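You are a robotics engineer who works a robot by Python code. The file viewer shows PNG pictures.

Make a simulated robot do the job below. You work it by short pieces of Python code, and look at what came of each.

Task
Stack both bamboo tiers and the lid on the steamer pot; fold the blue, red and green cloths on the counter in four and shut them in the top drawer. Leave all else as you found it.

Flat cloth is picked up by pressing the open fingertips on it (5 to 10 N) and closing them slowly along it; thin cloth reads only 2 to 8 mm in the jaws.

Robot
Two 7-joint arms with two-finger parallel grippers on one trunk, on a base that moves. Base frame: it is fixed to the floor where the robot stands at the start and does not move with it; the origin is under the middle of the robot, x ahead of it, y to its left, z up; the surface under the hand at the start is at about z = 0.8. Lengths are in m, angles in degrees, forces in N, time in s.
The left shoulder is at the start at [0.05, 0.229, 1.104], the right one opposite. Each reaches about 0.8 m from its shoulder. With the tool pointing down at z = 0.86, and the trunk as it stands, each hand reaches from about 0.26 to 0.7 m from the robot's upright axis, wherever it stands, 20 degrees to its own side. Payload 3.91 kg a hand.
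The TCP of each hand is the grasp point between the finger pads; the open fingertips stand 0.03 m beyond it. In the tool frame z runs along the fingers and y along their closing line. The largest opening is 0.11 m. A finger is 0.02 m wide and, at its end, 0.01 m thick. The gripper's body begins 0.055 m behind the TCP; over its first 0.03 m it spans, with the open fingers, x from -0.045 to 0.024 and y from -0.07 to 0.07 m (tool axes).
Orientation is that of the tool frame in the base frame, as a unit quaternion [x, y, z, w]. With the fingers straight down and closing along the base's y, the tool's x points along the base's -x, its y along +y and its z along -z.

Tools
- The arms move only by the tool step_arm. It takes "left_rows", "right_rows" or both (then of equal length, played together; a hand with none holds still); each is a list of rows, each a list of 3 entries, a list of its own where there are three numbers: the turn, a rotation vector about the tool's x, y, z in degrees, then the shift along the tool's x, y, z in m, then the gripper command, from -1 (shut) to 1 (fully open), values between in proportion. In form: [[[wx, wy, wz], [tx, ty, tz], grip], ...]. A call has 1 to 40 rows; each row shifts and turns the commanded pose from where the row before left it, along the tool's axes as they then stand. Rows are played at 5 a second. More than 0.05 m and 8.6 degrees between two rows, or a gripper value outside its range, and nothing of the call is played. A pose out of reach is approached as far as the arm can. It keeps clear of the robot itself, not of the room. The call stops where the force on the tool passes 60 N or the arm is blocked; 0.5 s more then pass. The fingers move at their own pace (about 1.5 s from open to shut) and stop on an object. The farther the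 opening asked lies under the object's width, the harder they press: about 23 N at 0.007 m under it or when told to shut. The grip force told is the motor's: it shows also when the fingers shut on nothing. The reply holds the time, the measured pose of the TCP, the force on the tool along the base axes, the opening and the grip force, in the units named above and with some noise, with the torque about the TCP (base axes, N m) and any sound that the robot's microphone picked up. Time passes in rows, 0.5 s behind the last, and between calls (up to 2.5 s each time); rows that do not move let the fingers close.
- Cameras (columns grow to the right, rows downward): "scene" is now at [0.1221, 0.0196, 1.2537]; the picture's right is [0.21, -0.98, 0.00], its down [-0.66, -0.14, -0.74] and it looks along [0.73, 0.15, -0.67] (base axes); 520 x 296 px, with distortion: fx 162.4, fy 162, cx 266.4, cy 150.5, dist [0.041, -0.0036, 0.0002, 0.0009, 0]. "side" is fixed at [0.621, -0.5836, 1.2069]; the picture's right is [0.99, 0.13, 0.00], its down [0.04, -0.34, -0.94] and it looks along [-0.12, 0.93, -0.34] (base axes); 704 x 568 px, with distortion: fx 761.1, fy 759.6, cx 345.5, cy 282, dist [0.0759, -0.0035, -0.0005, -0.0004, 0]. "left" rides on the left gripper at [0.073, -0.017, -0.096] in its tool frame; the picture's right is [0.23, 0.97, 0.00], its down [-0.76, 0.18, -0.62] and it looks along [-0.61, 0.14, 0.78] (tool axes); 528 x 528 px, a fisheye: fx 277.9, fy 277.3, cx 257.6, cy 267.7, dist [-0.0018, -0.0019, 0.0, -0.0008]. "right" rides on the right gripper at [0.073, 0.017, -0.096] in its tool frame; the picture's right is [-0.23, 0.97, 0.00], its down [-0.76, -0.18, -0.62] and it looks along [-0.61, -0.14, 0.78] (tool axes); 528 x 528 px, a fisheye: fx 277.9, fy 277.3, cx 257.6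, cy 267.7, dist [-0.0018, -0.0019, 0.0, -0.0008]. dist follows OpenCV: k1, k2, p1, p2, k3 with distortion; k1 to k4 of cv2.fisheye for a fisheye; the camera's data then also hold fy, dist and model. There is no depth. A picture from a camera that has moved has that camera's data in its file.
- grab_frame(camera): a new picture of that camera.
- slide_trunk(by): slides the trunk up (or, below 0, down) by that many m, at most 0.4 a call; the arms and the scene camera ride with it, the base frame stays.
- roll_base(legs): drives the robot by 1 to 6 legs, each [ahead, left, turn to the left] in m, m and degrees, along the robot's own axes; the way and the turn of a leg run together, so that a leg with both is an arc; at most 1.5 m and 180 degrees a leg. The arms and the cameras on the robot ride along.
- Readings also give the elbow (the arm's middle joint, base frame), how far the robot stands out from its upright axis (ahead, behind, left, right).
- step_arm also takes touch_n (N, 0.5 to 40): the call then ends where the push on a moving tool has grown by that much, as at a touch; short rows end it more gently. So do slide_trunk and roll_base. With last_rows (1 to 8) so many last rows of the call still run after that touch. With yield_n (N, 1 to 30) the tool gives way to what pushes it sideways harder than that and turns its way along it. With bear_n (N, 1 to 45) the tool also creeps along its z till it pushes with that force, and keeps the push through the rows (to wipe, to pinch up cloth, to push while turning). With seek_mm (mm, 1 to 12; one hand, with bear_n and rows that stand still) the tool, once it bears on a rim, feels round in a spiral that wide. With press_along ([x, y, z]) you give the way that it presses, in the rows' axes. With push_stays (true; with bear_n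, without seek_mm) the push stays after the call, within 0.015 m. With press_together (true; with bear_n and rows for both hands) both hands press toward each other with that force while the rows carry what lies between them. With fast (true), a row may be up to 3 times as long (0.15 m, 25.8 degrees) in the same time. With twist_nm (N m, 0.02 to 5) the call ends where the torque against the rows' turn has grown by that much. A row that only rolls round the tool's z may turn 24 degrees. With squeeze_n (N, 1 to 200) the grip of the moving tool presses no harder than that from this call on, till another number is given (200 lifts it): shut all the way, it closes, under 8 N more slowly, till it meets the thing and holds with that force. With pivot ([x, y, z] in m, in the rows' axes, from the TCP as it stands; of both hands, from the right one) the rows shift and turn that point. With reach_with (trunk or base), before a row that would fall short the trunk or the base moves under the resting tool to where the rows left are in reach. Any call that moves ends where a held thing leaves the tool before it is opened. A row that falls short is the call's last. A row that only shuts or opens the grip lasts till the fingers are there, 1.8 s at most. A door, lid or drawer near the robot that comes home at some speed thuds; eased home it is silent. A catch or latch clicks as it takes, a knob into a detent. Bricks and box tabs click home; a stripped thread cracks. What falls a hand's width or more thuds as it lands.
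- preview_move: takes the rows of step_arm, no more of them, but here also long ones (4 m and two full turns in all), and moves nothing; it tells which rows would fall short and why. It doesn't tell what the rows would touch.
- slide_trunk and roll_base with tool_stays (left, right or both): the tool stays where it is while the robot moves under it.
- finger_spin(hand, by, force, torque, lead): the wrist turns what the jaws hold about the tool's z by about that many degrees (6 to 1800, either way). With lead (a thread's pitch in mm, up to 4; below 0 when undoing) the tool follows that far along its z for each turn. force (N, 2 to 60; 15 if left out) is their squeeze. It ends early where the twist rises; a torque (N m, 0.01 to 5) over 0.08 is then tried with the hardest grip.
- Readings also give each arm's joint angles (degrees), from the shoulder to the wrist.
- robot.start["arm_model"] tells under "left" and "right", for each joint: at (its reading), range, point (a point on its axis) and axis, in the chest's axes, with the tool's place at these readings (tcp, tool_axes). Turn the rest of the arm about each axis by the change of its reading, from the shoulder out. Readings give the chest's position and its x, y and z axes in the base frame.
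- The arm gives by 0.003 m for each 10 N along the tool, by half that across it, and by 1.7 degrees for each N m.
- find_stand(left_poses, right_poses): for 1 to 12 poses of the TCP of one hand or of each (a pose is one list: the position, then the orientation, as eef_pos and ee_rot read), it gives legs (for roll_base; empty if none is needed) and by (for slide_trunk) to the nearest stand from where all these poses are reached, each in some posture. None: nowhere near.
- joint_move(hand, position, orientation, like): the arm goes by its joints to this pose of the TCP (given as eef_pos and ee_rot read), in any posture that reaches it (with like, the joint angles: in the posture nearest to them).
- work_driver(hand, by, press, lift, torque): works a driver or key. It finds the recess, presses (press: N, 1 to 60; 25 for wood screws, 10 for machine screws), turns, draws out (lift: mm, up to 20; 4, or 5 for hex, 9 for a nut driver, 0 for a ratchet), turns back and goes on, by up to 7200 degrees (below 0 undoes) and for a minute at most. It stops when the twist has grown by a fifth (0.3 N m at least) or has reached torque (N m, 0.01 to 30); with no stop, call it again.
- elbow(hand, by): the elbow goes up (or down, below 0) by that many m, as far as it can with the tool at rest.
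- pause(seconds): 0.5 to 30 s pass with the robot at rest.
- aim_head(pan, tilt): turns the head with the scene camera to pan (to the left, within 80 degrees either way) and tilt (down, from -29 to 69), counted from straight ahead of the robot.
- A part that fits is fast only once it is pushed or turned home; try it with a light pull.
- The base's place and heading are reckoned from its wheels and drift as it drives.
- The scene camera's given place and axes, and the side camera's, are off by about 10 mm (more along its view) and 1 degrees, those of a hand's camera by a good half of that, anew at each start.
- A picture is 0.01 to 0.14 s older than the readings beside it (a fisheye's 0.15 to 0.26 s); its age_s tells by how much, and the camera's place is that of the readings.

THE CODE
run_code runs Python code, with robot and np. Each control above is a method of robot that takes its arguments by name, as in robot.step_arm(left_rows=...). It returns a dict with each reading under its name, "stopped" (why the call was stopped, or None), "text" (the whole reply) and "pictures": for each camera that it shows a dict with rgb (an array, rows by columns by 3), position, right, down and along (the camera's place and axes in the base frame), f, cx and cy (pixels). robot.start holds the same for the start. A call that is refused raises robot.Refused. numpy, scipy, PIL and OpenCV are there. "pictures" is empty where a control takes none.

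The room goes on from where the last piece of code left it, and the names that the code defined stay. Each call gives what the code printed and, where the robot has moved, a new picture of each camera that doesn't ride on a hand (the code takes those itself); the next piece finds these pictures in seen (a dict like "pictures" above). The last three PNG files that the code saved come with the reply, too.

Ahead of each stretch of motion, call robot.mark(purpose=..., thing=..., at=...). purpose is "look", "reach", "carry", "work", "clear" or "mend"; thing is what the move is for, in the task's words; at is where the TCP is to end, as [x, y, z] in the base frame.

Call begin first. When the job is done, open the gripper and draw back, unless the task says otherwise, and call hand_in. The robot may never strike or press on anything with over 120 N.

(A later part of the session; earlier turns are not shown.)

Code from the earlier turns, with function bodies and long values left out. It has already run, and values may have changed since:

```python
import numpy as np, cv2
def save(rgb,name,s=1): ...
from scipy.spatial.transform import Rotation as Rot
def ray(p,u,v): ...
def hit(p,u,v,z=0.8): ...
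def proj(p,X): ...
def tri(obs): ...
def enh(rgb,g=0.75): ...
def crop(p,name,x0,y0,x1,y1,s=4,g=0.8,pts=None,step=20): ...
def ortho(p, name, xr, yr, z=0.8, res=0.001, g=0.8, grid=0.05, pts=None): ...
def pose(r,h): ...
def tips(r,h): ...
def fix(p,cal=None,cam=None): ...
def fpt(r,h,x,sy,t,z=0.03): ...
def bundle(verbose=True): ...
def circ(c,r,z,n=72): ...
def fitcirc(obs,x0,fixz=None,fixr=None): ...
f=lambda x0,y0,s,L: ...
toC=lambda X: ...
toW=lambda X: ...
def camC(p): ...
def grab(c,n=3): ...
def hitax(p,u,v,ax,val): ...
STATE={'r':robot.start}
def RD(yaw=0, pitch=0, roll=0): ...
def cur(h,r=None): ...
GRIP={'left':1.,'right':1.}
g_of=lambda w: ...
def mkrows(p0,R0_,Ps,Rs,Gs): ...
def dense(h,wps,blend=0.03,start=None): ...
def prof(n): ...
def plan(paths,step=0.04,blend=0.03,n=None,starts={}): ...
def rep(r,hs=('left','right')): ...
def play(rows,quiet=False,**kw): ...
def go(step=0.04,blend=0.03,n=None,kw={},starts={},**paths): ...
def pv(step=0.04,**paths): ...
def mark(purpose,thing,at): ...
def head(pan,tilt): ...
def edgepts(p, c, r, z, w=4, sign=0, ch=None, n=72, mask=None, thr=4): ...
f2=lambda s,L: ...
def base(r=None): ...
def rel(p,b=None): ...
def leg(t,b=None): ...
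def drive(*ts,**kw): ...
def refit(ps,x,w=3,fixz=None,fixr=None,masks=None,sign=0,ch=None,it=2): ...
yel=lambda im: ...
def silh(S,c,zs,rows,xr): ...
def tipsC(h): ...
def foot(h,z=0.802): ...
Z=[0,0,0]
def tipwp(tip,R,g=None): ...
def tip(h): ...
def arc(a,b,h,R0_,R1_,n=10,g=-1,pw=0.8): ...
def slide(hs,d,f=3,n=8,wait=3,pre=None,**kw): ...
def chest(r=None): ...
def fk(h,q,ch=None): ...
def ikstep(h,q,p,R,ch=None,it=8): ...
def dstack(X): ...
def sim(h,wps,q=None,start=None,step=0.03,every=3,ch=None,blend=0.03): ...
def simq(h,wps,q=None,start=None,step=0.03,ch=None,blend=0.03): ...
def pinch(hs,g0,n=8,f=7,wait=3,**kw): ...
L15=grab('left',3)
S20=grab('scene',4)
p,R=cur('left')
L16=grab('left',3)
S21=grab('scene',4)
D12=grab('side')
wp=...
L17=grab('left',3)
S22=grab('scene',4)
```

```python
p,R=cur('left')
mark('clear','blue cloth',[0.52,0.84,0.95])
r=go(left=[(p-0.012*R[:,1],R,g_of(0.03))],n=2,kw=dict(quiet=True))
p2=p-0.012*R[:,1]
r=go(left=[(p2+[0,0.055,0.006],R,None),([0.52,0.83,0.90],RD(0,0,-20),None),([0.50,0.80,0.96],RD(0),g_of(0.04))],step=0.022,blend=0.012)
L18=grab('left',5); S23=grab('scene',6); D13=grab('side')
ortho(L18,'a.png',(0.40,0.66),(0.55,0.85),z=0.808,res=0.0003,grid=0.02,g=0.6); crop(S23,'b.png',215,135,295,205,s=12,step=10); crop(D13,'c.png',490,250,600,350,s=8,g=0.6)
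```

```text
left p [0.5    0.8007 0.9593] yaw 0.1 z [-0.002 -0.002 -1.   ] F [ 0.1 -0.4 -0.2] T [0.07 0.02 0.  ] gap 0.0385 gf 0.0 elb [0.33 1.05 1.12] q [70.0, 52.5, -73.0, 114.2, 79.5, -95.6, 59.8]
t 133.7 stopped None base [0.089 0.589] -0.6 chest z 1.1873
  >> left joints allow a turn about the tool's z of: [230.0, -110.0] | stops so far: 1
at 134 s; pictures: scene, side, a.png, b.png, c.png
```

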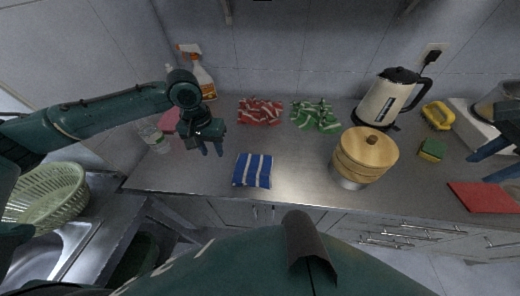

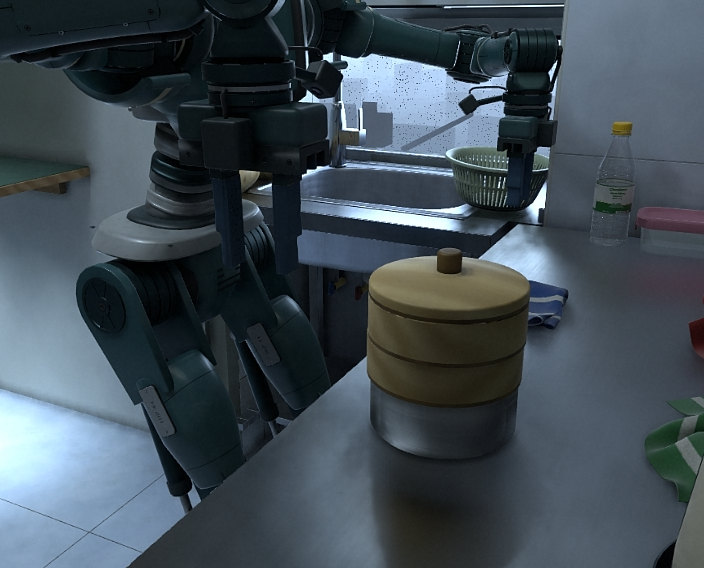

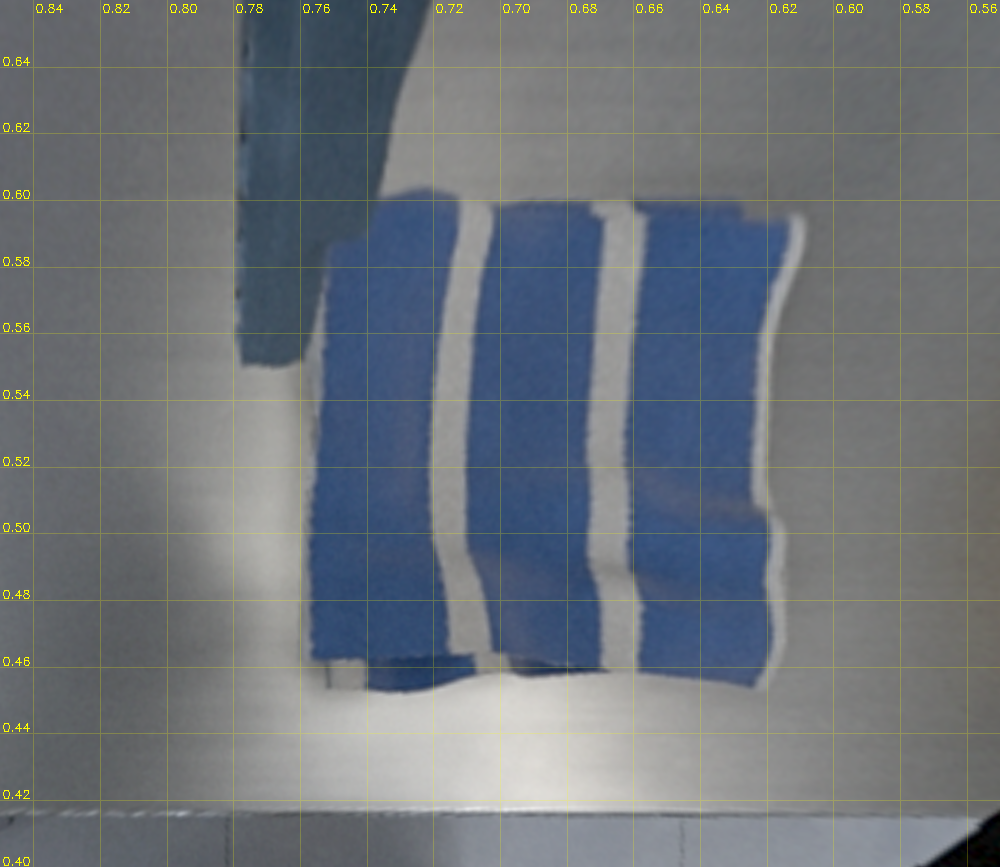

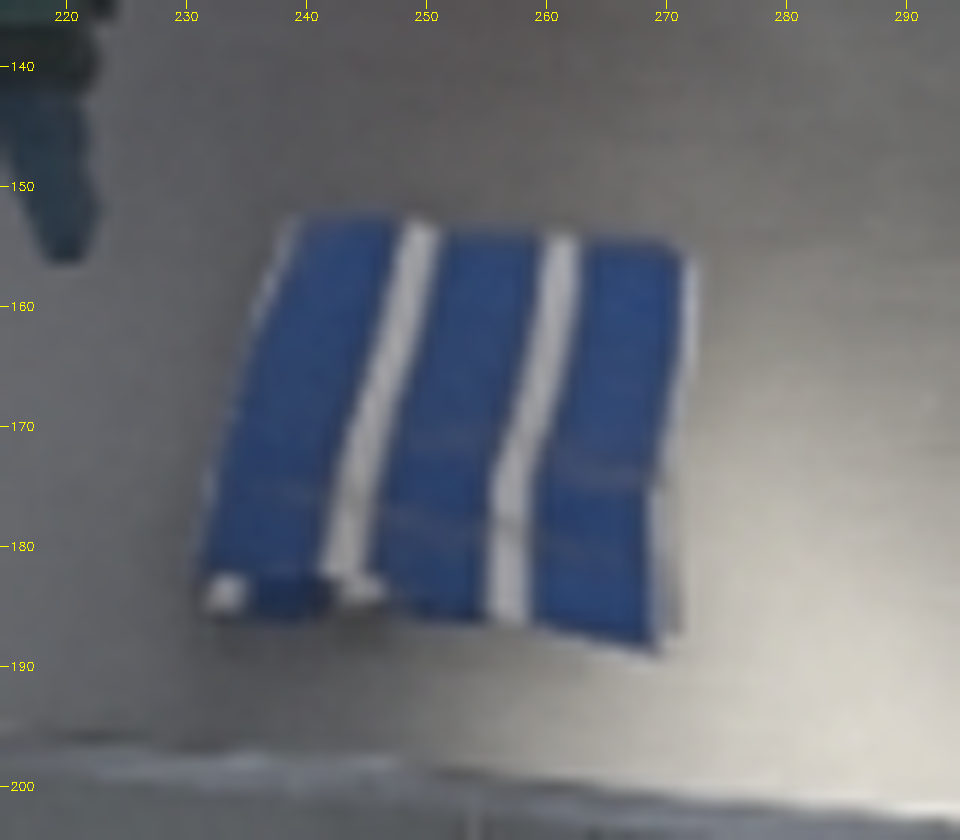

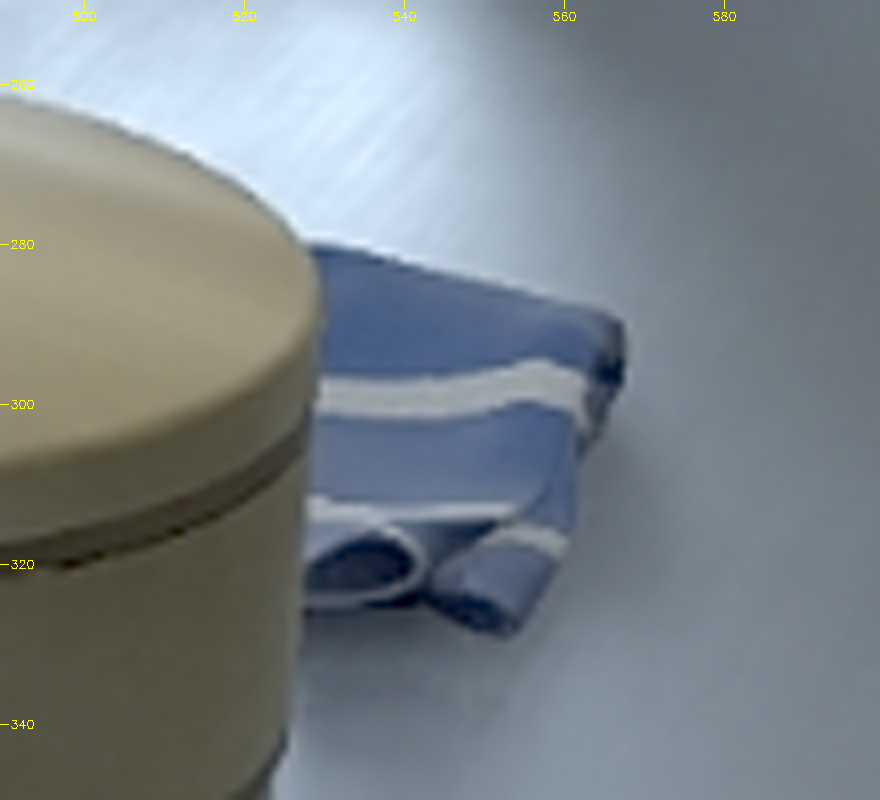

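```python
L18=grab('left',12); S23=grab('scene',20)
c=proj(L18,[[0.53,0.69,0.805]])[0].astype(int); print(c)
crop(L18,'a.png',c[0]-90,c[1]-90,c[0]+90,c[1]+70,s=6,g=0.55); crop(S23,'b.png',225,170,280,198,s=20,step=10,g=0.6)
crop(L16,'c.png',190,60,400,280,s=5,g=0.6)
```

```text
[136 171]
at 134 s; pictures: a.png, b.png, c.png
```

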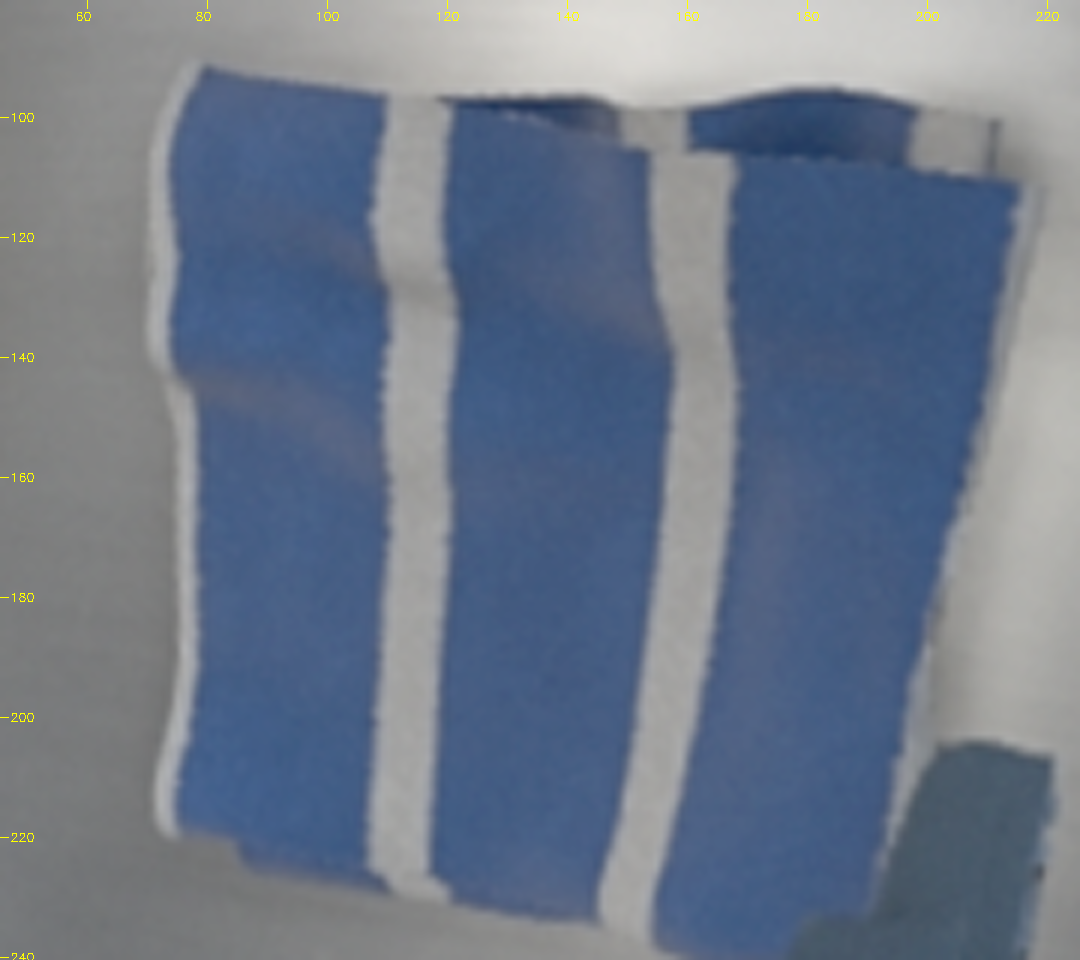

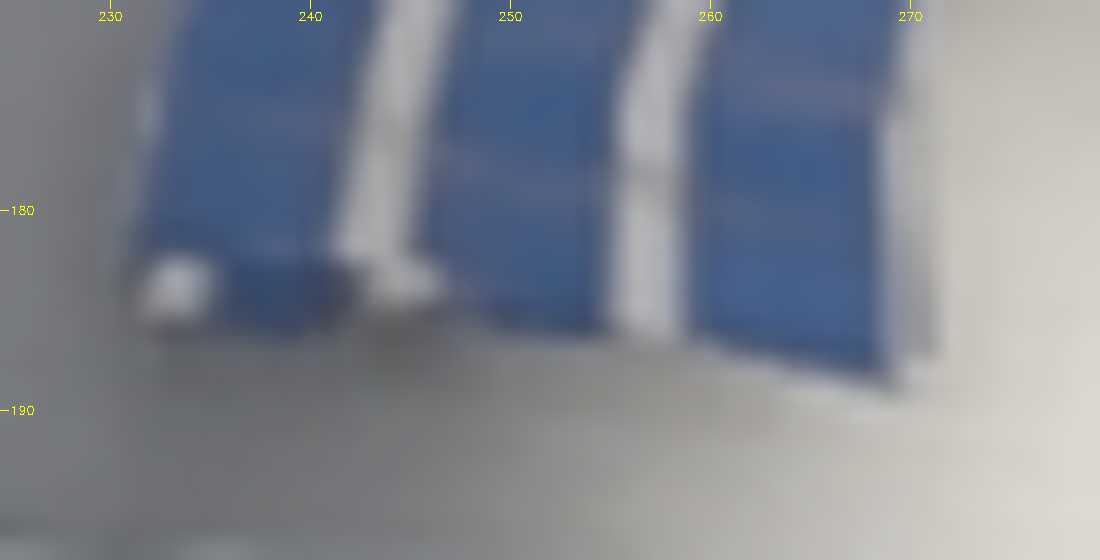

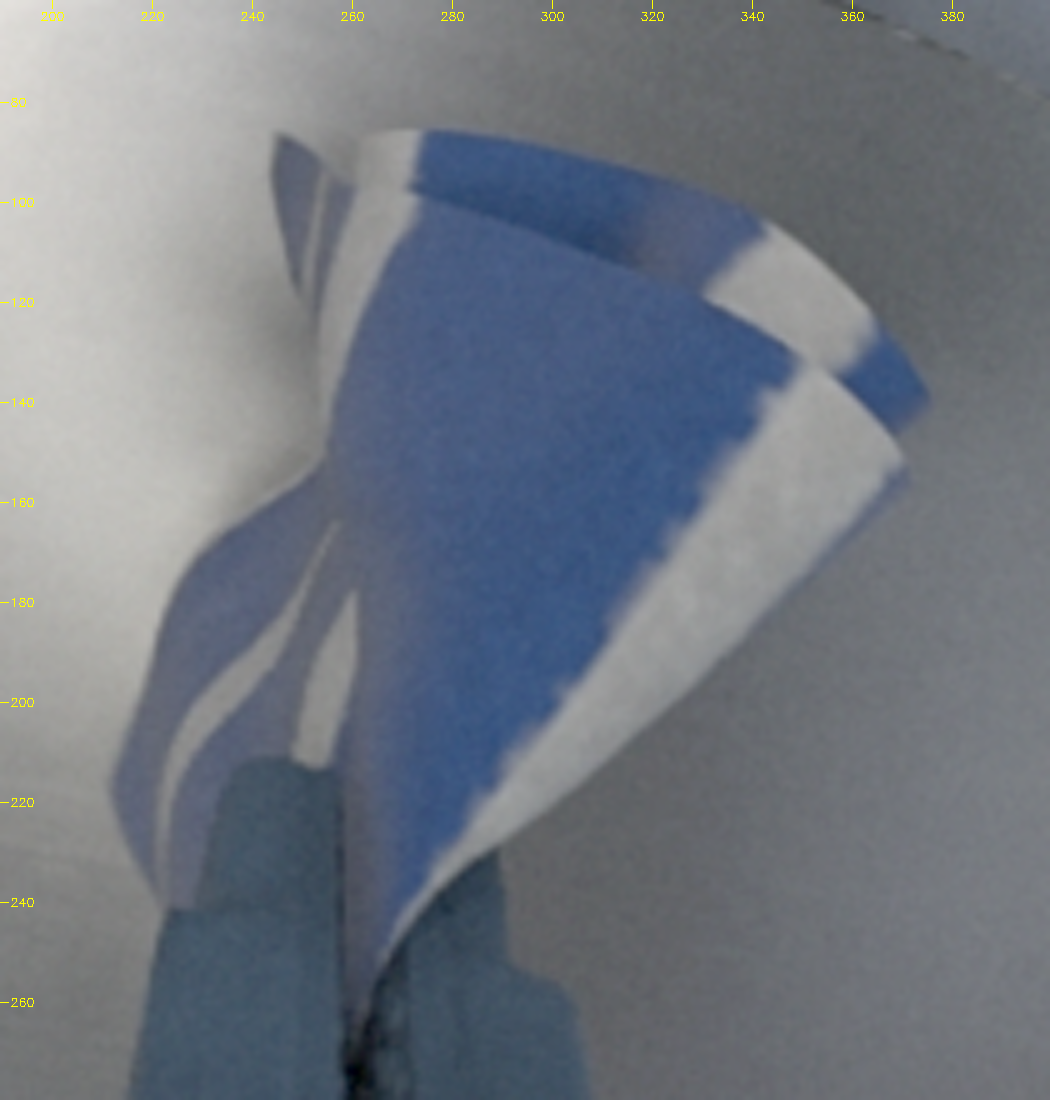

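```python
def chat(b,z): return np.array([b[0],b[1],z]),Rot.from_euler('z',b[2],degrees=True).as_matrix()
def ride(h,ch):
    q=STATE['r'][h+'_joint angles']; x,Q,_,_=fk(h,q,ch); return q,(x,Q)
res=[]
for b in[(0.03,0.60,-25),(0.0,0.60,-35),(-0.05,0.58,-20),(-0.10,0.55,-15),(-0.12,0.52,0),(-0.10,0.55,-30)]:
  for z in(1.187,1.10,1.03):
    ch=chat(b,z); q,s=ride('right',ch)
    for pit in(30,55):
        R=RD(-90,pit); g=np.array([0.367,0.06,0.699]) if pit==30 else np.array([0.408,0.06,0.715]); a=g-0.09*R[:,2]
        Qs,e,m,dq,s2=simq('right',[(a,R),(g,R),(g-[0.33,0,0],R)],q,s,ch=ch,blend=0.005)
        print(b,z,pit,'err %.3f'%e,'margin',int(m.min()),int(m.argmin())+1,'dq %.0f'%dq,'q6',int(Qs[:,5].min()),int(Qs[:,5].max()),'q2',int(Qs[:,1].min()),int(Qs[:,1].max()))
```

```text
(0.03, 0.6, -25) 1.187 30 err 0.000 margin 17 6 dq 11 q6 -14 97 q2 49 86
(0.03, 0.6, -25) 1.187 55 err 0.000 margin 17 6 dq 10 q6 -38 97 q2 48 87
(0.03, 0.6, -25) 1.1 30 err 0.000 margin 8 7 dq 27 q6 6 97 q2 60 105
(0.03, 0.6, -25) 1.1 55 err 0.000 margin 17 6 dq 10 q6 -41 97 q2 59 96
(0.03, 0.6, -25) 1.03 30 err 0.000 margin 17 6 dq 13 q6 16 97 q2 66 115
(0.03, 0.6, -25) 1.03 55 err 0.000 margin 17 6 dq 9 q6 -34 97 q2 66 108
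(0.0, 0.6, -35) 1.187 30 err 0.000 margin 17 6 dq 10 q6 9 97 q2 27 86
(0.0, 0.6, -35) 1.187 55 err 0.018 margin 0 7 dq 40 q6 6 97 q2 21 86
(0.0, 0.6, -35) 1.1 30 err 0.000 margin 17 6 dq 7 q6 15 97 q2 37 89
(0.0, 0.6, -35) 1.1 55 err 0.000 margin 0 7 dq 19 q6 7 97 q2 37 86
(0.0, 0.6, -35) 1.03 30 err 0.000 margin 17 6 dq 7 q6 24 97 q2 43 98
(0.0, 0.6, -35) 1.03 55 err 0.041 margin 2 7 dq 43 q6 7 97 q2 43 89
(-0.05, 0.58, -20) 1.187 30 err 0.000 margin 1 5 dq 21 q6 2 97 q2 43 86
(-0.05, 0.58, -20) 1.187 55 err 0.000 margin 8 5 dq 12 q6 -19 97 q2 40 86
(-0.05, 0.58, -20) 1.1 30 err 0.000 margin 16 5 dq 8 q6 3 97 q2 54 100
(-0.05, 0.58, -20) 1.1 55 err 0.017 margin 0 5 dq 16 q6 -12 97 q2 52 86
(-0.05, 0.58, -20) 1.03 30 err 0.000 margin 17 6 dq 7 q6 9 97 q2 58 111
(-0.05, 0.58, -20) 1.03 55 err 0.015 margin 0 1 dq 60 q6 3 97 q2 47 86
(-0.1, 0.55, -15) 1.187 30 err 0.000 margin 0 5 dq 24 q6 10 97 q2 42 86
(-0.1, 0.55, -15) 1.187 55 err 0.000 margin 0 5 dq 16 q6 -10 97 q2 40 86
(-0.1, 0.55, -15) 1.1 30 err 0.000 margin 1 5 dq 18 q6 11 97 q2 53 100
(-0.1, 0.55, -15) 1.1 55 err 0.000 margin 0 5 dq 14 q6 -3 97 q2 52 86
(-0.1, 0.55, -15) 1.03 30 err 0.000 margin 17 6 dq 7 q6 13 97 q2 57 110
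(-0.1, 0.55, -15) 1.03 55 err 0.000 margin 1 5 dq 45 q6 9 97 q2 44 86
(-0.12, 0.52, 0) 1.187 30 err 0.000 margin 0 1 dq 30 q6 13 97 q2 41 88
(-0.12, 0.52, 0) 1.187 55 err 0.012 margin 0 5 dq 44 q6 -12 97 q2 37 92
(-0.12, 0.52, 0) 1.1 30 err 0.043 margin 8 5 dq 10 q6 7 97 q2 72 109
(-0.12, 0.52, 0) 1.1 55 err 0.022 margin 0 5 dq 50 q6 5 97 q2 22 94
(-0.12, 0.52, 0) 1.03 30 err 0.000 margin 2 5 dq 9 q6 10 97 q2 78 128
(-0.12, 0.52, 0) 1.03 55 err 0.007 margin 0 1 dq 45 q6 15 97 q2 14 96
(-0.1, 0.55, -30) 1.187 30 err 0.000 margin 17 6 dq 21 q6 15 97 q2 10 86
(-0.1, 0.55, -30) 1.187 55 err 0.002 margin 1 3 dq 32 q6 -23 97 q2 4 86
(-0.1, 0.55, -30) 1.1 30 err 0.000 margin 17 6 dq 10 q6 22 97 q2 27 86
(-0.1, 0.55, -30) 1.1 55 err 0.000 margin 0 3 dq 30 q6 -25 97 q2 26 86
(-0.1, 0.55, -30) 1.03 30 err 0.000 margin 17 6 dq 9 q6 30 97 q2 32 90
(-0.1, 0.55, -30) 1.03 55 err 0.000 margin 4 5 dq 30 q6 4 97 q2 33 86
at 134 s; pictures: none, as the robot has not moved
```

```python
mark('reach','top drawer',[0.18,0.06,1.04])
r=drive((0.025,0.60,-25))
head(-25,52)
S24=grab('scene',6); R18=grab('right')
hp=np.array([[0.418,v,0.707] for v in(-0.04,0.01,0.06,0.11,0.16)])
crop(S24,'a.png',130,60,450,296,s=4,step=20,pts=hp); crop(R18,'b.png',0,0,528,400,s=2,step=40,pts=hp)
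R=RD(-90,68); g=np.array([0.403,0.06,0.713]); a=g-0.07*R[:,2]
sim('right',[(a,R),(g,R),(g-[0.33,0,0],R)],blend=0.005)
pv(right=[(a,R),(g,R),(g-[0.33,0,0],R)]);
```

```text
left p [0.4881 0.623  0.9588] yaw -24.3 z [-0.004 -0.002 -1.   ] F [0.1 0.  0. ] T [0.01 0.   0.  ] gap 0.0385 gf 0.1 elb [0.44 0.92 1.12] q [70.0, 52.5, -73.0, 114.1, 79.5, -95.6, 59.7]
right p [0.1784 0.0603 1.0393] yaw -114.1 z [ 0.004 -0.004 -1.   ] F [ 0.2 -0.2  0.3] T [0.01 0.03 0.01] gap 0.0403 gf 0.0 elb [-0.12  0.07  1.19] q [80.1, 86.4, -71.7, 112.4, -87.7, 97.8, -64.4]
t 135.5 stopped None base [0.023 0.597] -24.7 chest z 1.1872
  >> stops so far: 1
3 [0.201 0.06  0.995] elb [-0.13  0.08  1.19] q [ 75  89 -76 115 -93  79 -67] err 0.000 arm-stack 0.392 hand-stack 0.316
6 [0.237 0.06  0.928] elb [-0.13  0.08  1.18] q [  67   89  -84  115 -104   50  -68] err 0.000 arm-stack 0.365 hand-stack 0.289
9 [0.273 0.06  0.862] elb [-0.11  0.07  1.16] q [  58   83  -90  108 -123   22  -60] err 0.000 arm-stack 0.349 hand-stack 0.276
12 [0.308 0.06  0.795] elb [-0.1   0.09  1.07] q [  21   69  -59   92 -161    2  -40] err 0.000 arm-stack 0.348 hand-stack 0.272
15 [0.352 0.06  0.734] elb [-0.05  0.13  0.99] q [  18   50  -52   66 -164  -18  -53] err 0.000 arm-stack 0.332 hand-stack 0.244
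18 [0.369 0.06  0.713] elb [-0.02  0.14  0.98] q [  23   45  -57   58 -162  -21  -55] err 0.000 arm-stack 0.318 hand-stack 0.236
21 [0.28  0.06  0.713] elb [-0.1   0.13  1.  ] q [   7   54  -47   69 -157  -25  -62] err 0.000 arm-stack 0.392 hand-stack 0.288
24 [0.191 0.06  0.713] elb [-0.15  0.14  1.02] q [ -10   61  -39   74 -151  -33  -68] err 0.000 arm-stack 0.470 hand-stack 0.353
27 [0.103 0.06  0.713] elb [-0.18  0.14  1.05] q [ -25   65  -34   74 -145  -44  -73] err 0.000 arm-stack 0.550 hand-stack 0.425
29 [0.073 0.06  0.713] elb [-0.19  0.14  1.06] q [ -30   66  -33   73 -144  -49  -74] err 0.000 arm-stack 0.577 hand-stack 0.450
right min arm-stack 0.295 hand-stack 0.217 max err 0.000
22 rows: every row is in reach
at 137 s; pictures: scene, side, a.png, b.png
```

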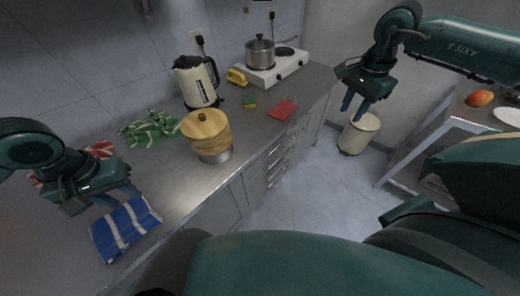

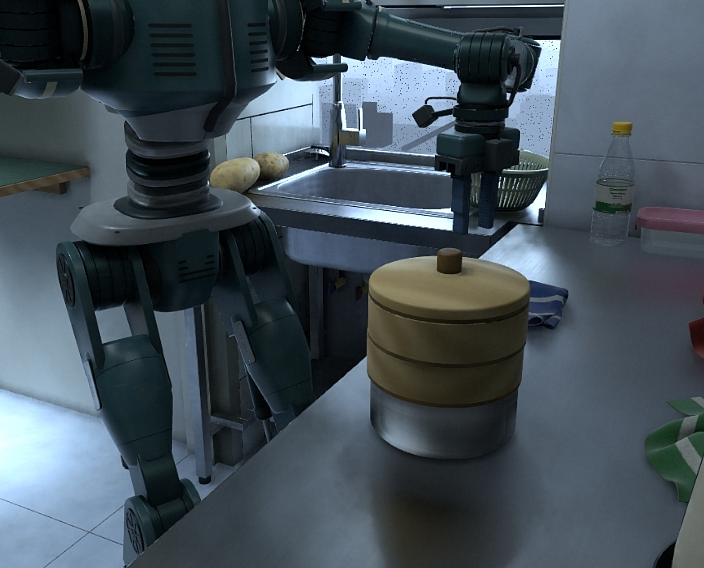

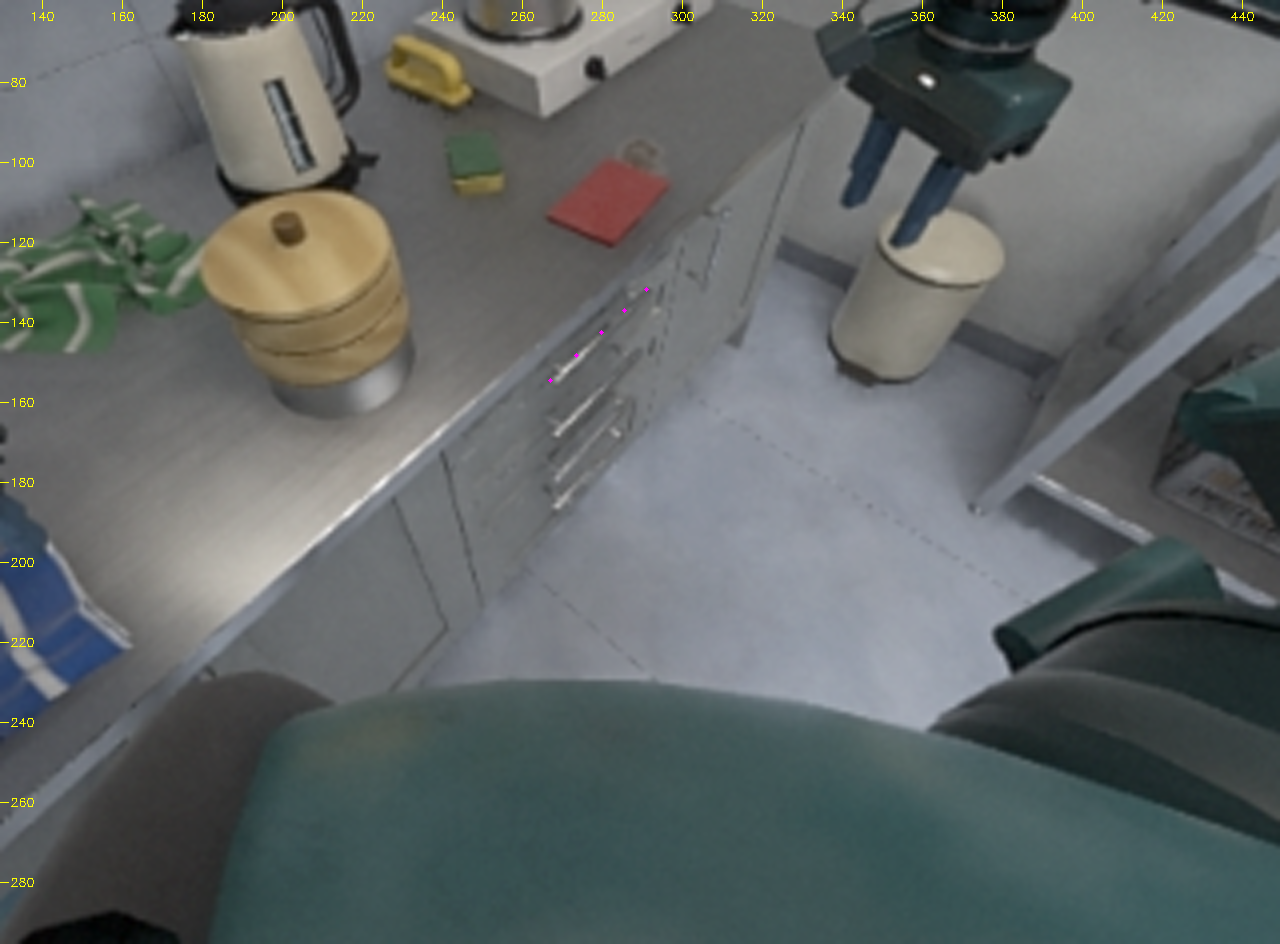

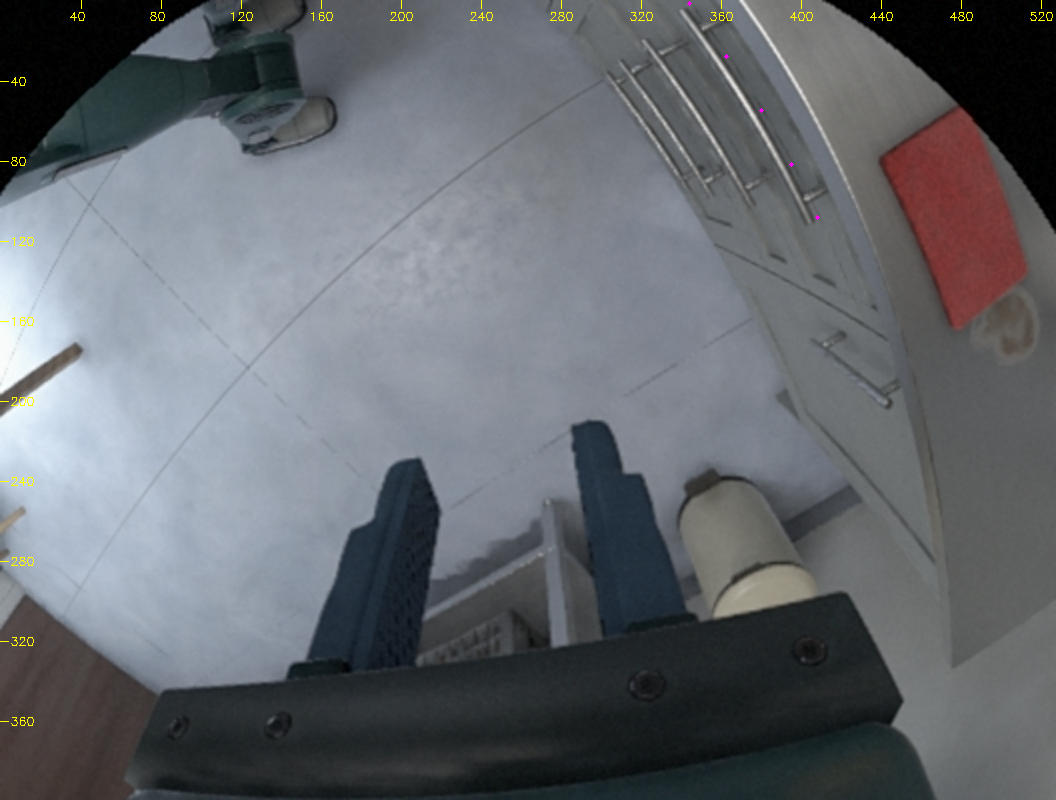

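```python
RG=RD(-90,68); g=np.array([0.400,0.06,0.712]); a=g-0.06*RG[:,2]
mark('reach','top drawer',a)
r=go(right=[(a,RG,g_of(0.03))],step=0.032)
R19=grab('right',5); S25=grab('scene',6)
crop(R19,'a.png',0,0,528,400,s=2,step=40,pts=hp); crop(S25,'b.png',240,110,360,210,s=8,step=10,pts=np.vstack([hp,tipsC('right')]))
```

```text
right p [0.3447 0.0596 0.7342] yaw -89.7 z [ 0.926 -0.001 -0.377] F [3.6 0.3 0.8] T [-0.02  0.27 -0.03] gap 0.0314 gf 0.0 elb [-0.05  0.13  1.  ] q [18.8, 51.5, -54.6, 67.6, -156.7, -18.7, -58.7]
t 140.3 stopped None base [0.023 0.597] -24.7 chest z 1.1872
  >> right joints allow a turn about the tool's z of: [260.0, -110.0] | stops so far: 1
at 140 s; pictures: scene, side, a.png, b.png
```

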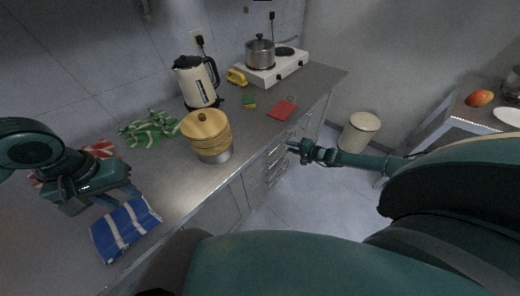

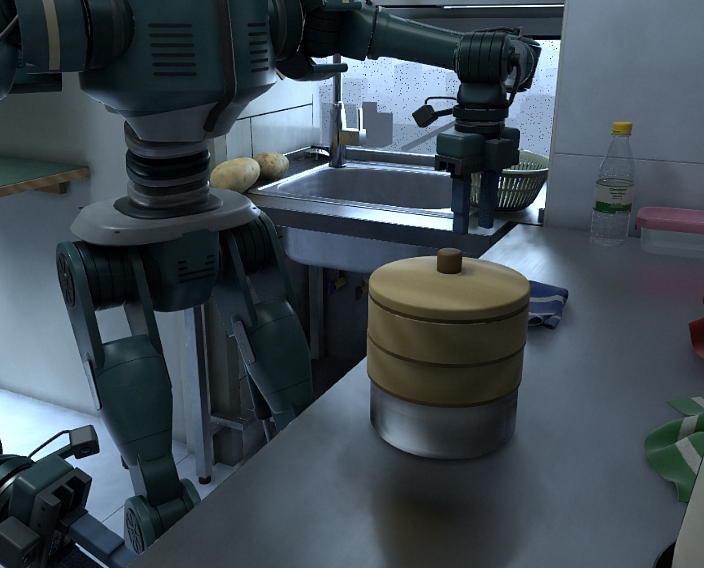

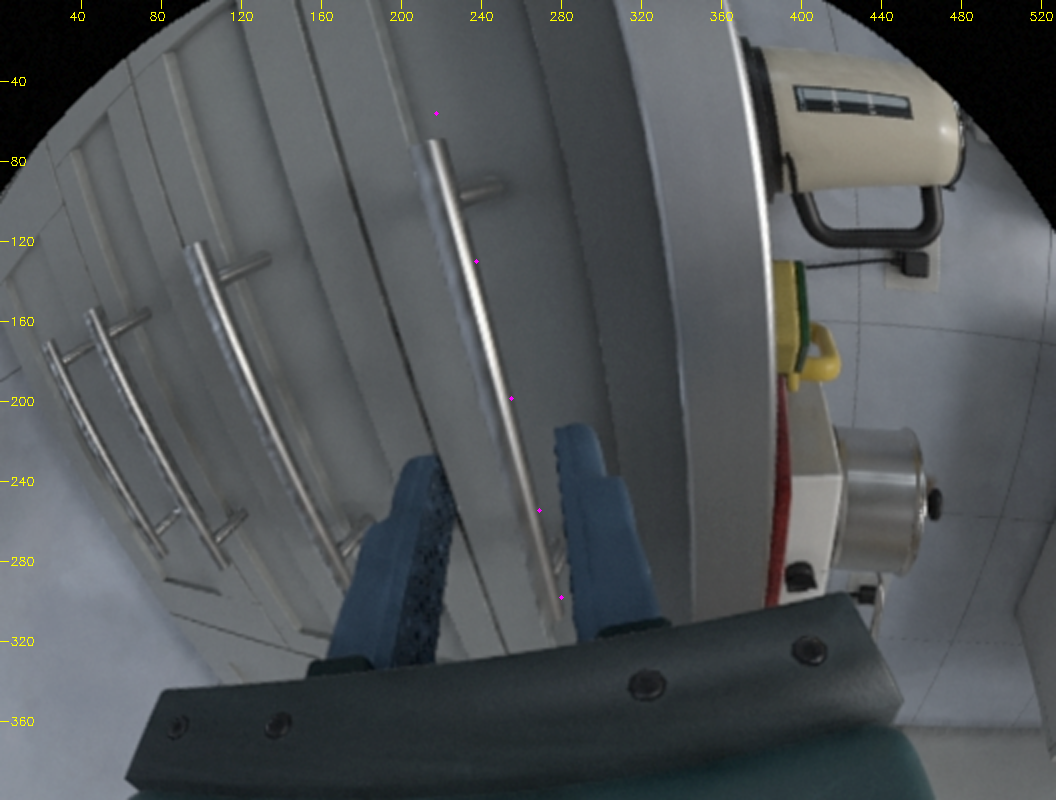

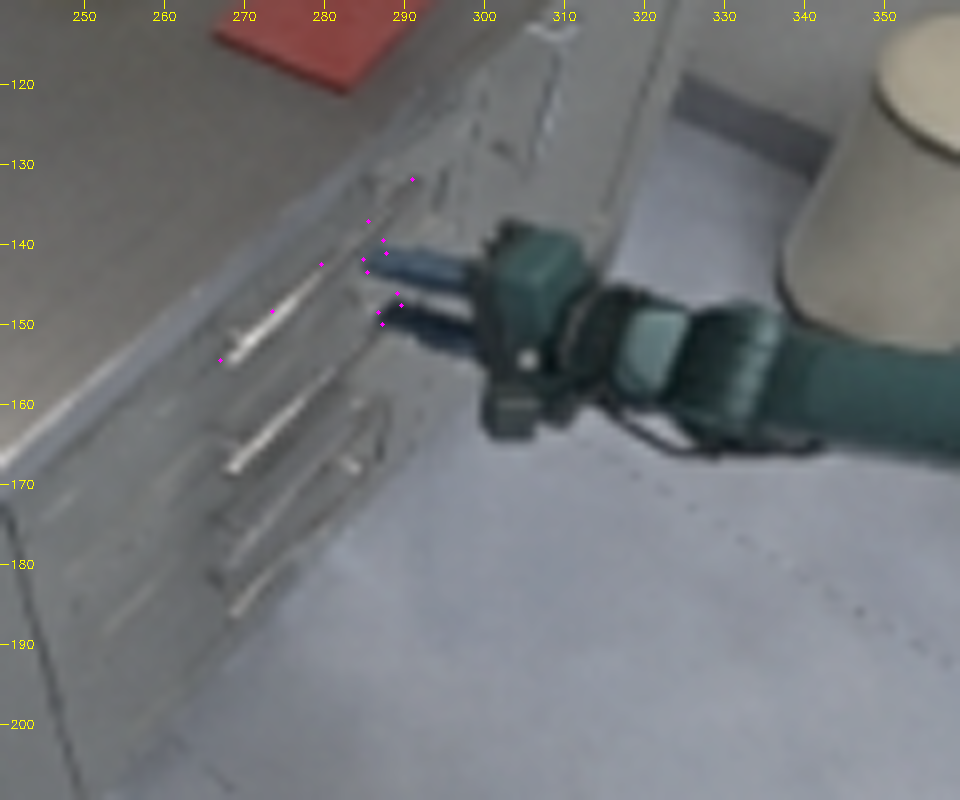

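```python
A_,e=tri([(R19,213.7,70),(R18,341.7,4),(S25,268,154.7)]); print(A_,e)
B_,e=tri([(R19,279,312),(R18,405.5,111)]); print(B_,e)
print('post foot',tri([(R19,251,91.5),(R18,362,9)]), tri([(R19,284,273),(R18,412,94.5)]))
for uu in(0.41,0.415,0.42): print(uu,hitax(R19,213.7,70,0,uu),hitax(R19,251.3,200,0,uu),hitax(R19,279,312,0,uu))
print('edge top',hitax(R19,383,200,2,0.80),'edge low',hitax(R19,341,200,0,0.414))
for uu in(0.445,):
    print('drawer bottom line',hitax(R19,170,60,0,uu),'rail',hitax(R19,208,60,0,uu))
crop(R19,'a.png',190,40,330,140,s=7,g=0.6,step=10)
```

```text
[0.41490777 0.15524122 0.703139  ] [array([-2.1, -5. ]), array([1.9, 1.1]), array([0.2, 0.1])]
[ 0.40744074 -0.04233795  0.70985529] [array([ 0.8, -3. ]), array([-0.7,  1.4])]
post foot (array([0.43091399, 0.13469597, 0.71657477]), [array([-0.5, -3.5]), array([0.8, 1.3])]) (array([ 0.43454121, -0.02221944,  0.70876622]), [array([ 0.2, -1.1]), array([-0.2,  0.5])])
0.41 [0.41       0.15135982 0.70633854] [0.41       0.06312734 0.70793123] [ 0.41       -0.04991165  0.70691206]
0.415 [0.415      0.15177189 0.70353953] [0.415      0.06060015 0.70518528] [ 0.415      -0.05620446  0.70413216]
0.42 [0.42       0.15218395 0.70074052] [0.42       0.05807296 0.70243932] [ 0.42       -0.06249727  0.70135225]
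edge top [ 0.8889634  -0.17786072  0.8       ] edge low [0.414      0.06050742 0.76668062]
drawer bottom line [0.445      0.17424537 0.65289382] rail [0.445      0.16302106 0.68450742]
at 140 s; pictures: a.png
```

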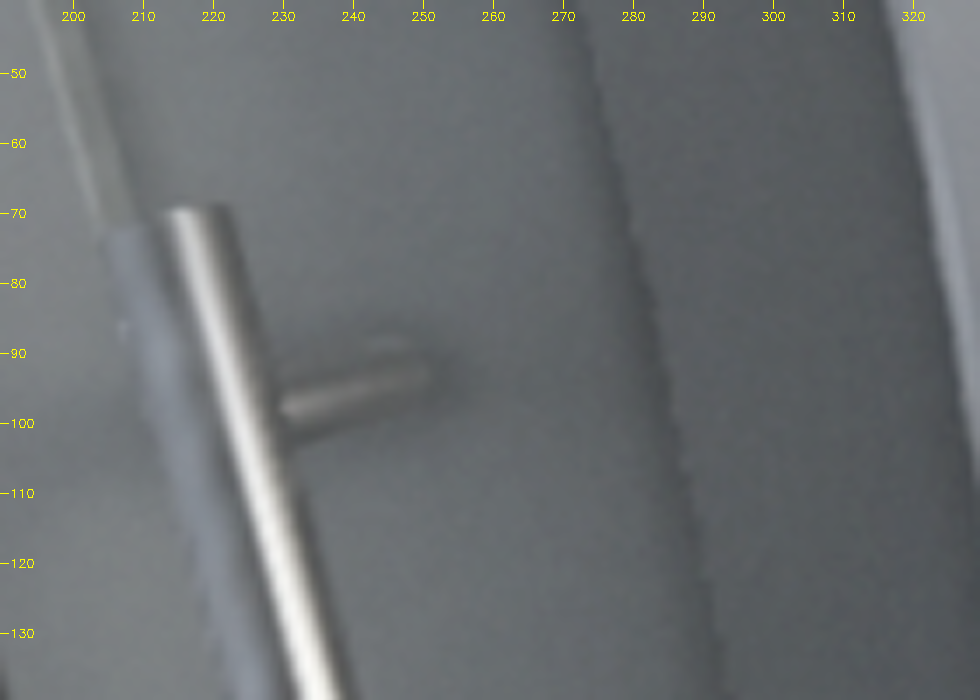

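```python
g=np.array([0.399,0.06,0.712])
mark('reach','top drawer',g)
r=go(right=[(g,RG,g_of(0.03))],step=0.014)
R20=grab('right'); crop(R20,'a.png',100,60,420,360,s=3,step=40)
if not r['stopped'] and np.linalg.norm(np.array(toC(r['right_ft_force']))-[3.6,0.3,0.8])<4:
    r=play({'right':[[Z,Z,-1]]})
    R20=grab('right'); crop(R20,'b.png',100,60,420,360,s=3,step=40)
```

```text
right p [0.399  0.0597 0.7128] yaw -90.1 z [ 0.927 -0.    -0.375] F [ 3.6 -0.   0.8] T [-0.    0.29  0.  ] gap 0.0314 gf 0.0 elb [0.02 0.13 0.99] q [33.4, 42.5, -71.8, 51.3, -146.9, -23.5, -61.1]
t 142.1 stopped None base [0.023 0.597] -24.7 chest z 1.1875
  >> right joints allow a turn about the tool's z of: [250.0, -120.0] | stops so far: 1
right p [0.3978 0.0595 0.7101] yaw -91.0 z [ 0.925 -0.    -0.381] F [ 1.6 -0.1  0. ] T [ 0.13  0.36 -0.09] gap 0.0118 gf 23.0 elb [0.02 0.14 0.99] q [33.4, 42.4, -72.0, 51.1, -146.9, -23.5, -60.8]
t 142.8 stopped None base [0.023 0.597] -24.8 chest z 1.1877
  >> left_mean force: [0.05, -0.08, -0.07] | right_mean force: [2.79, -1.05, 0.07] | right joints allow a turn about the tool's z of: [250.0, -120.0] | stops so far: 1
at 143 s; pictures: scene, side, a.png, b.png
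```

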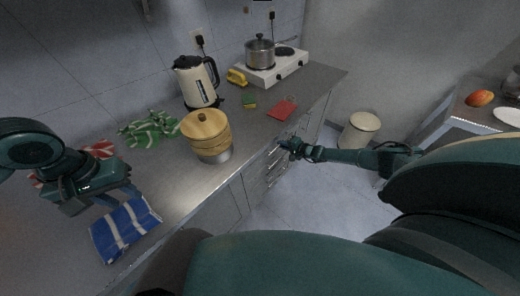

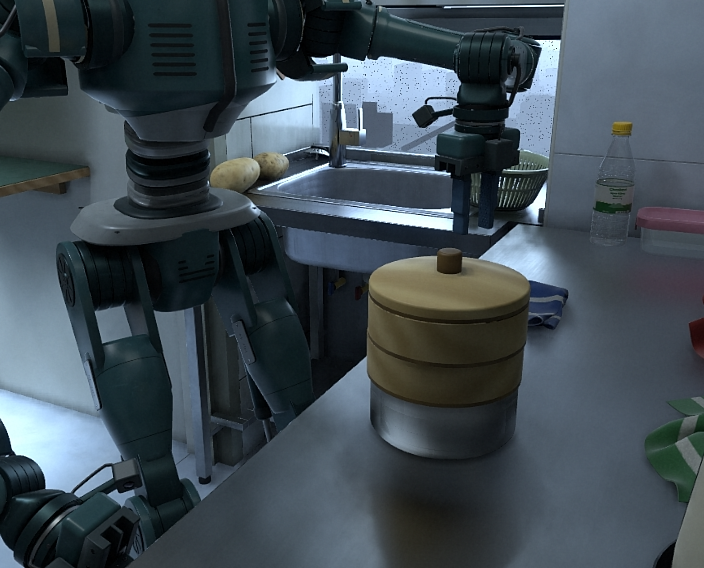

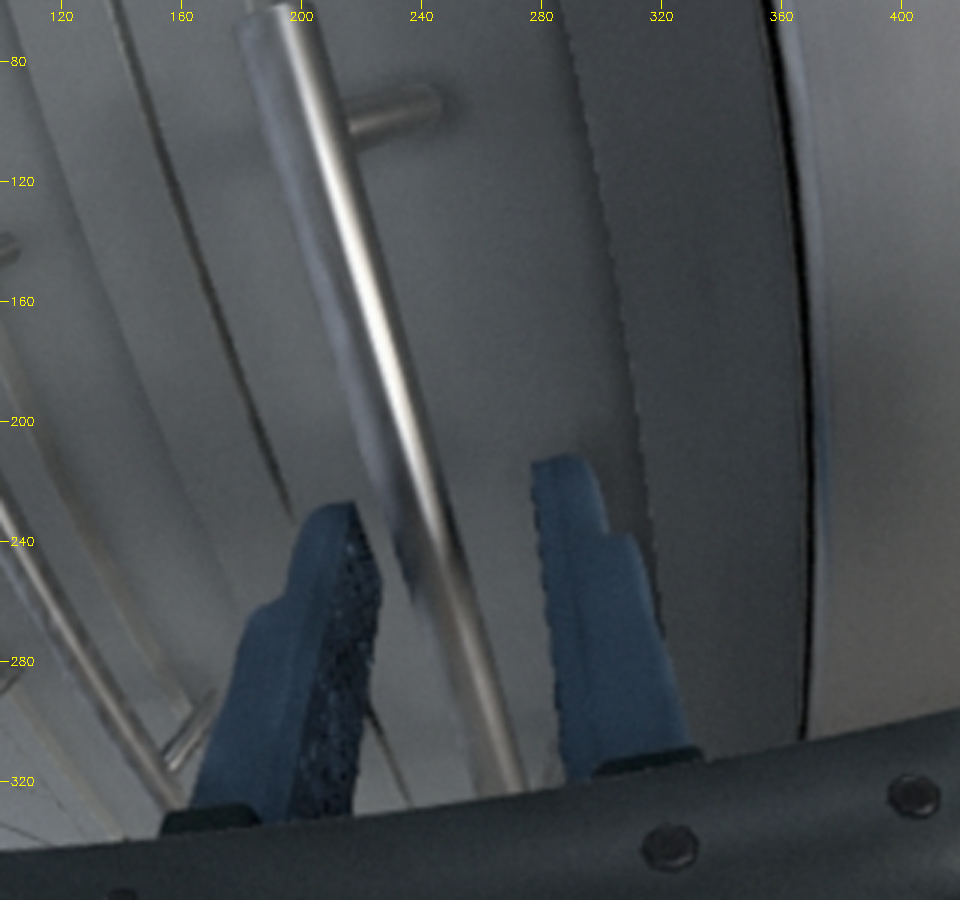

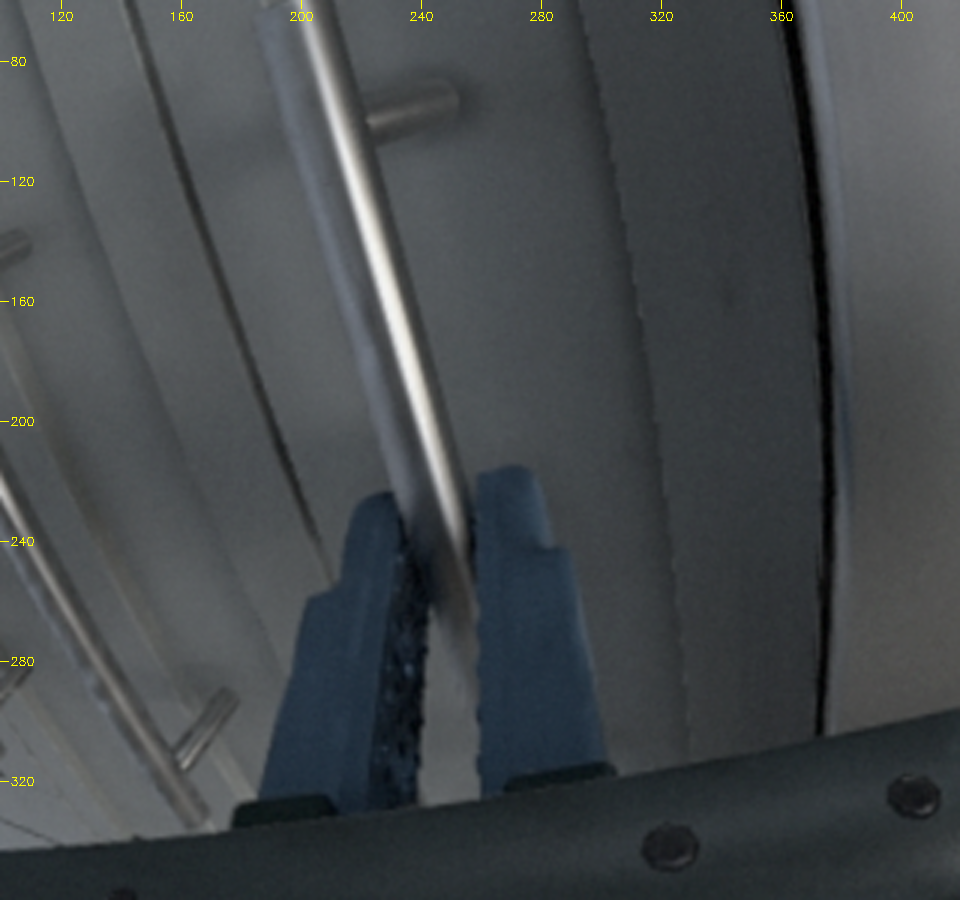

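```python
p,R=cur('right')
mark('work','top drawer',p-[0.22,0,0])
r=go(right=[(p-[0.22,0,0],R,-1)],step=0.022,kw=dict(yield_n=8))
R21=grab('right',4); S26=grab('scene',6)
crop(R21,'a.png',0,0,528,400,s=2,step=40); crop(S26,'b.png',210,90,400,240,s=6,step=10)
```

```text
right p [0.1815 0.0605 0.7098] yaw -90.3 z [ 0.929  0.001 -0.371] F [ 8.   4.1 -0.4] T [ 0.06  0.47 -0.09] gap 0.0118 gf 23.4 elb [-0.13  0.12  1.04] q [0.7, 65.4, -59.5, 73.7, -132.6, -39.2, -78.4]
t 145.8 stopped None base [0.023 0.597] -24.7 chest z 1.1878
  >> right joints allow a turn about the tool's z of: [260.0, -110.0] | stops so far: 1
at 146 s; pictures: scene, side, a.png, b.png
```

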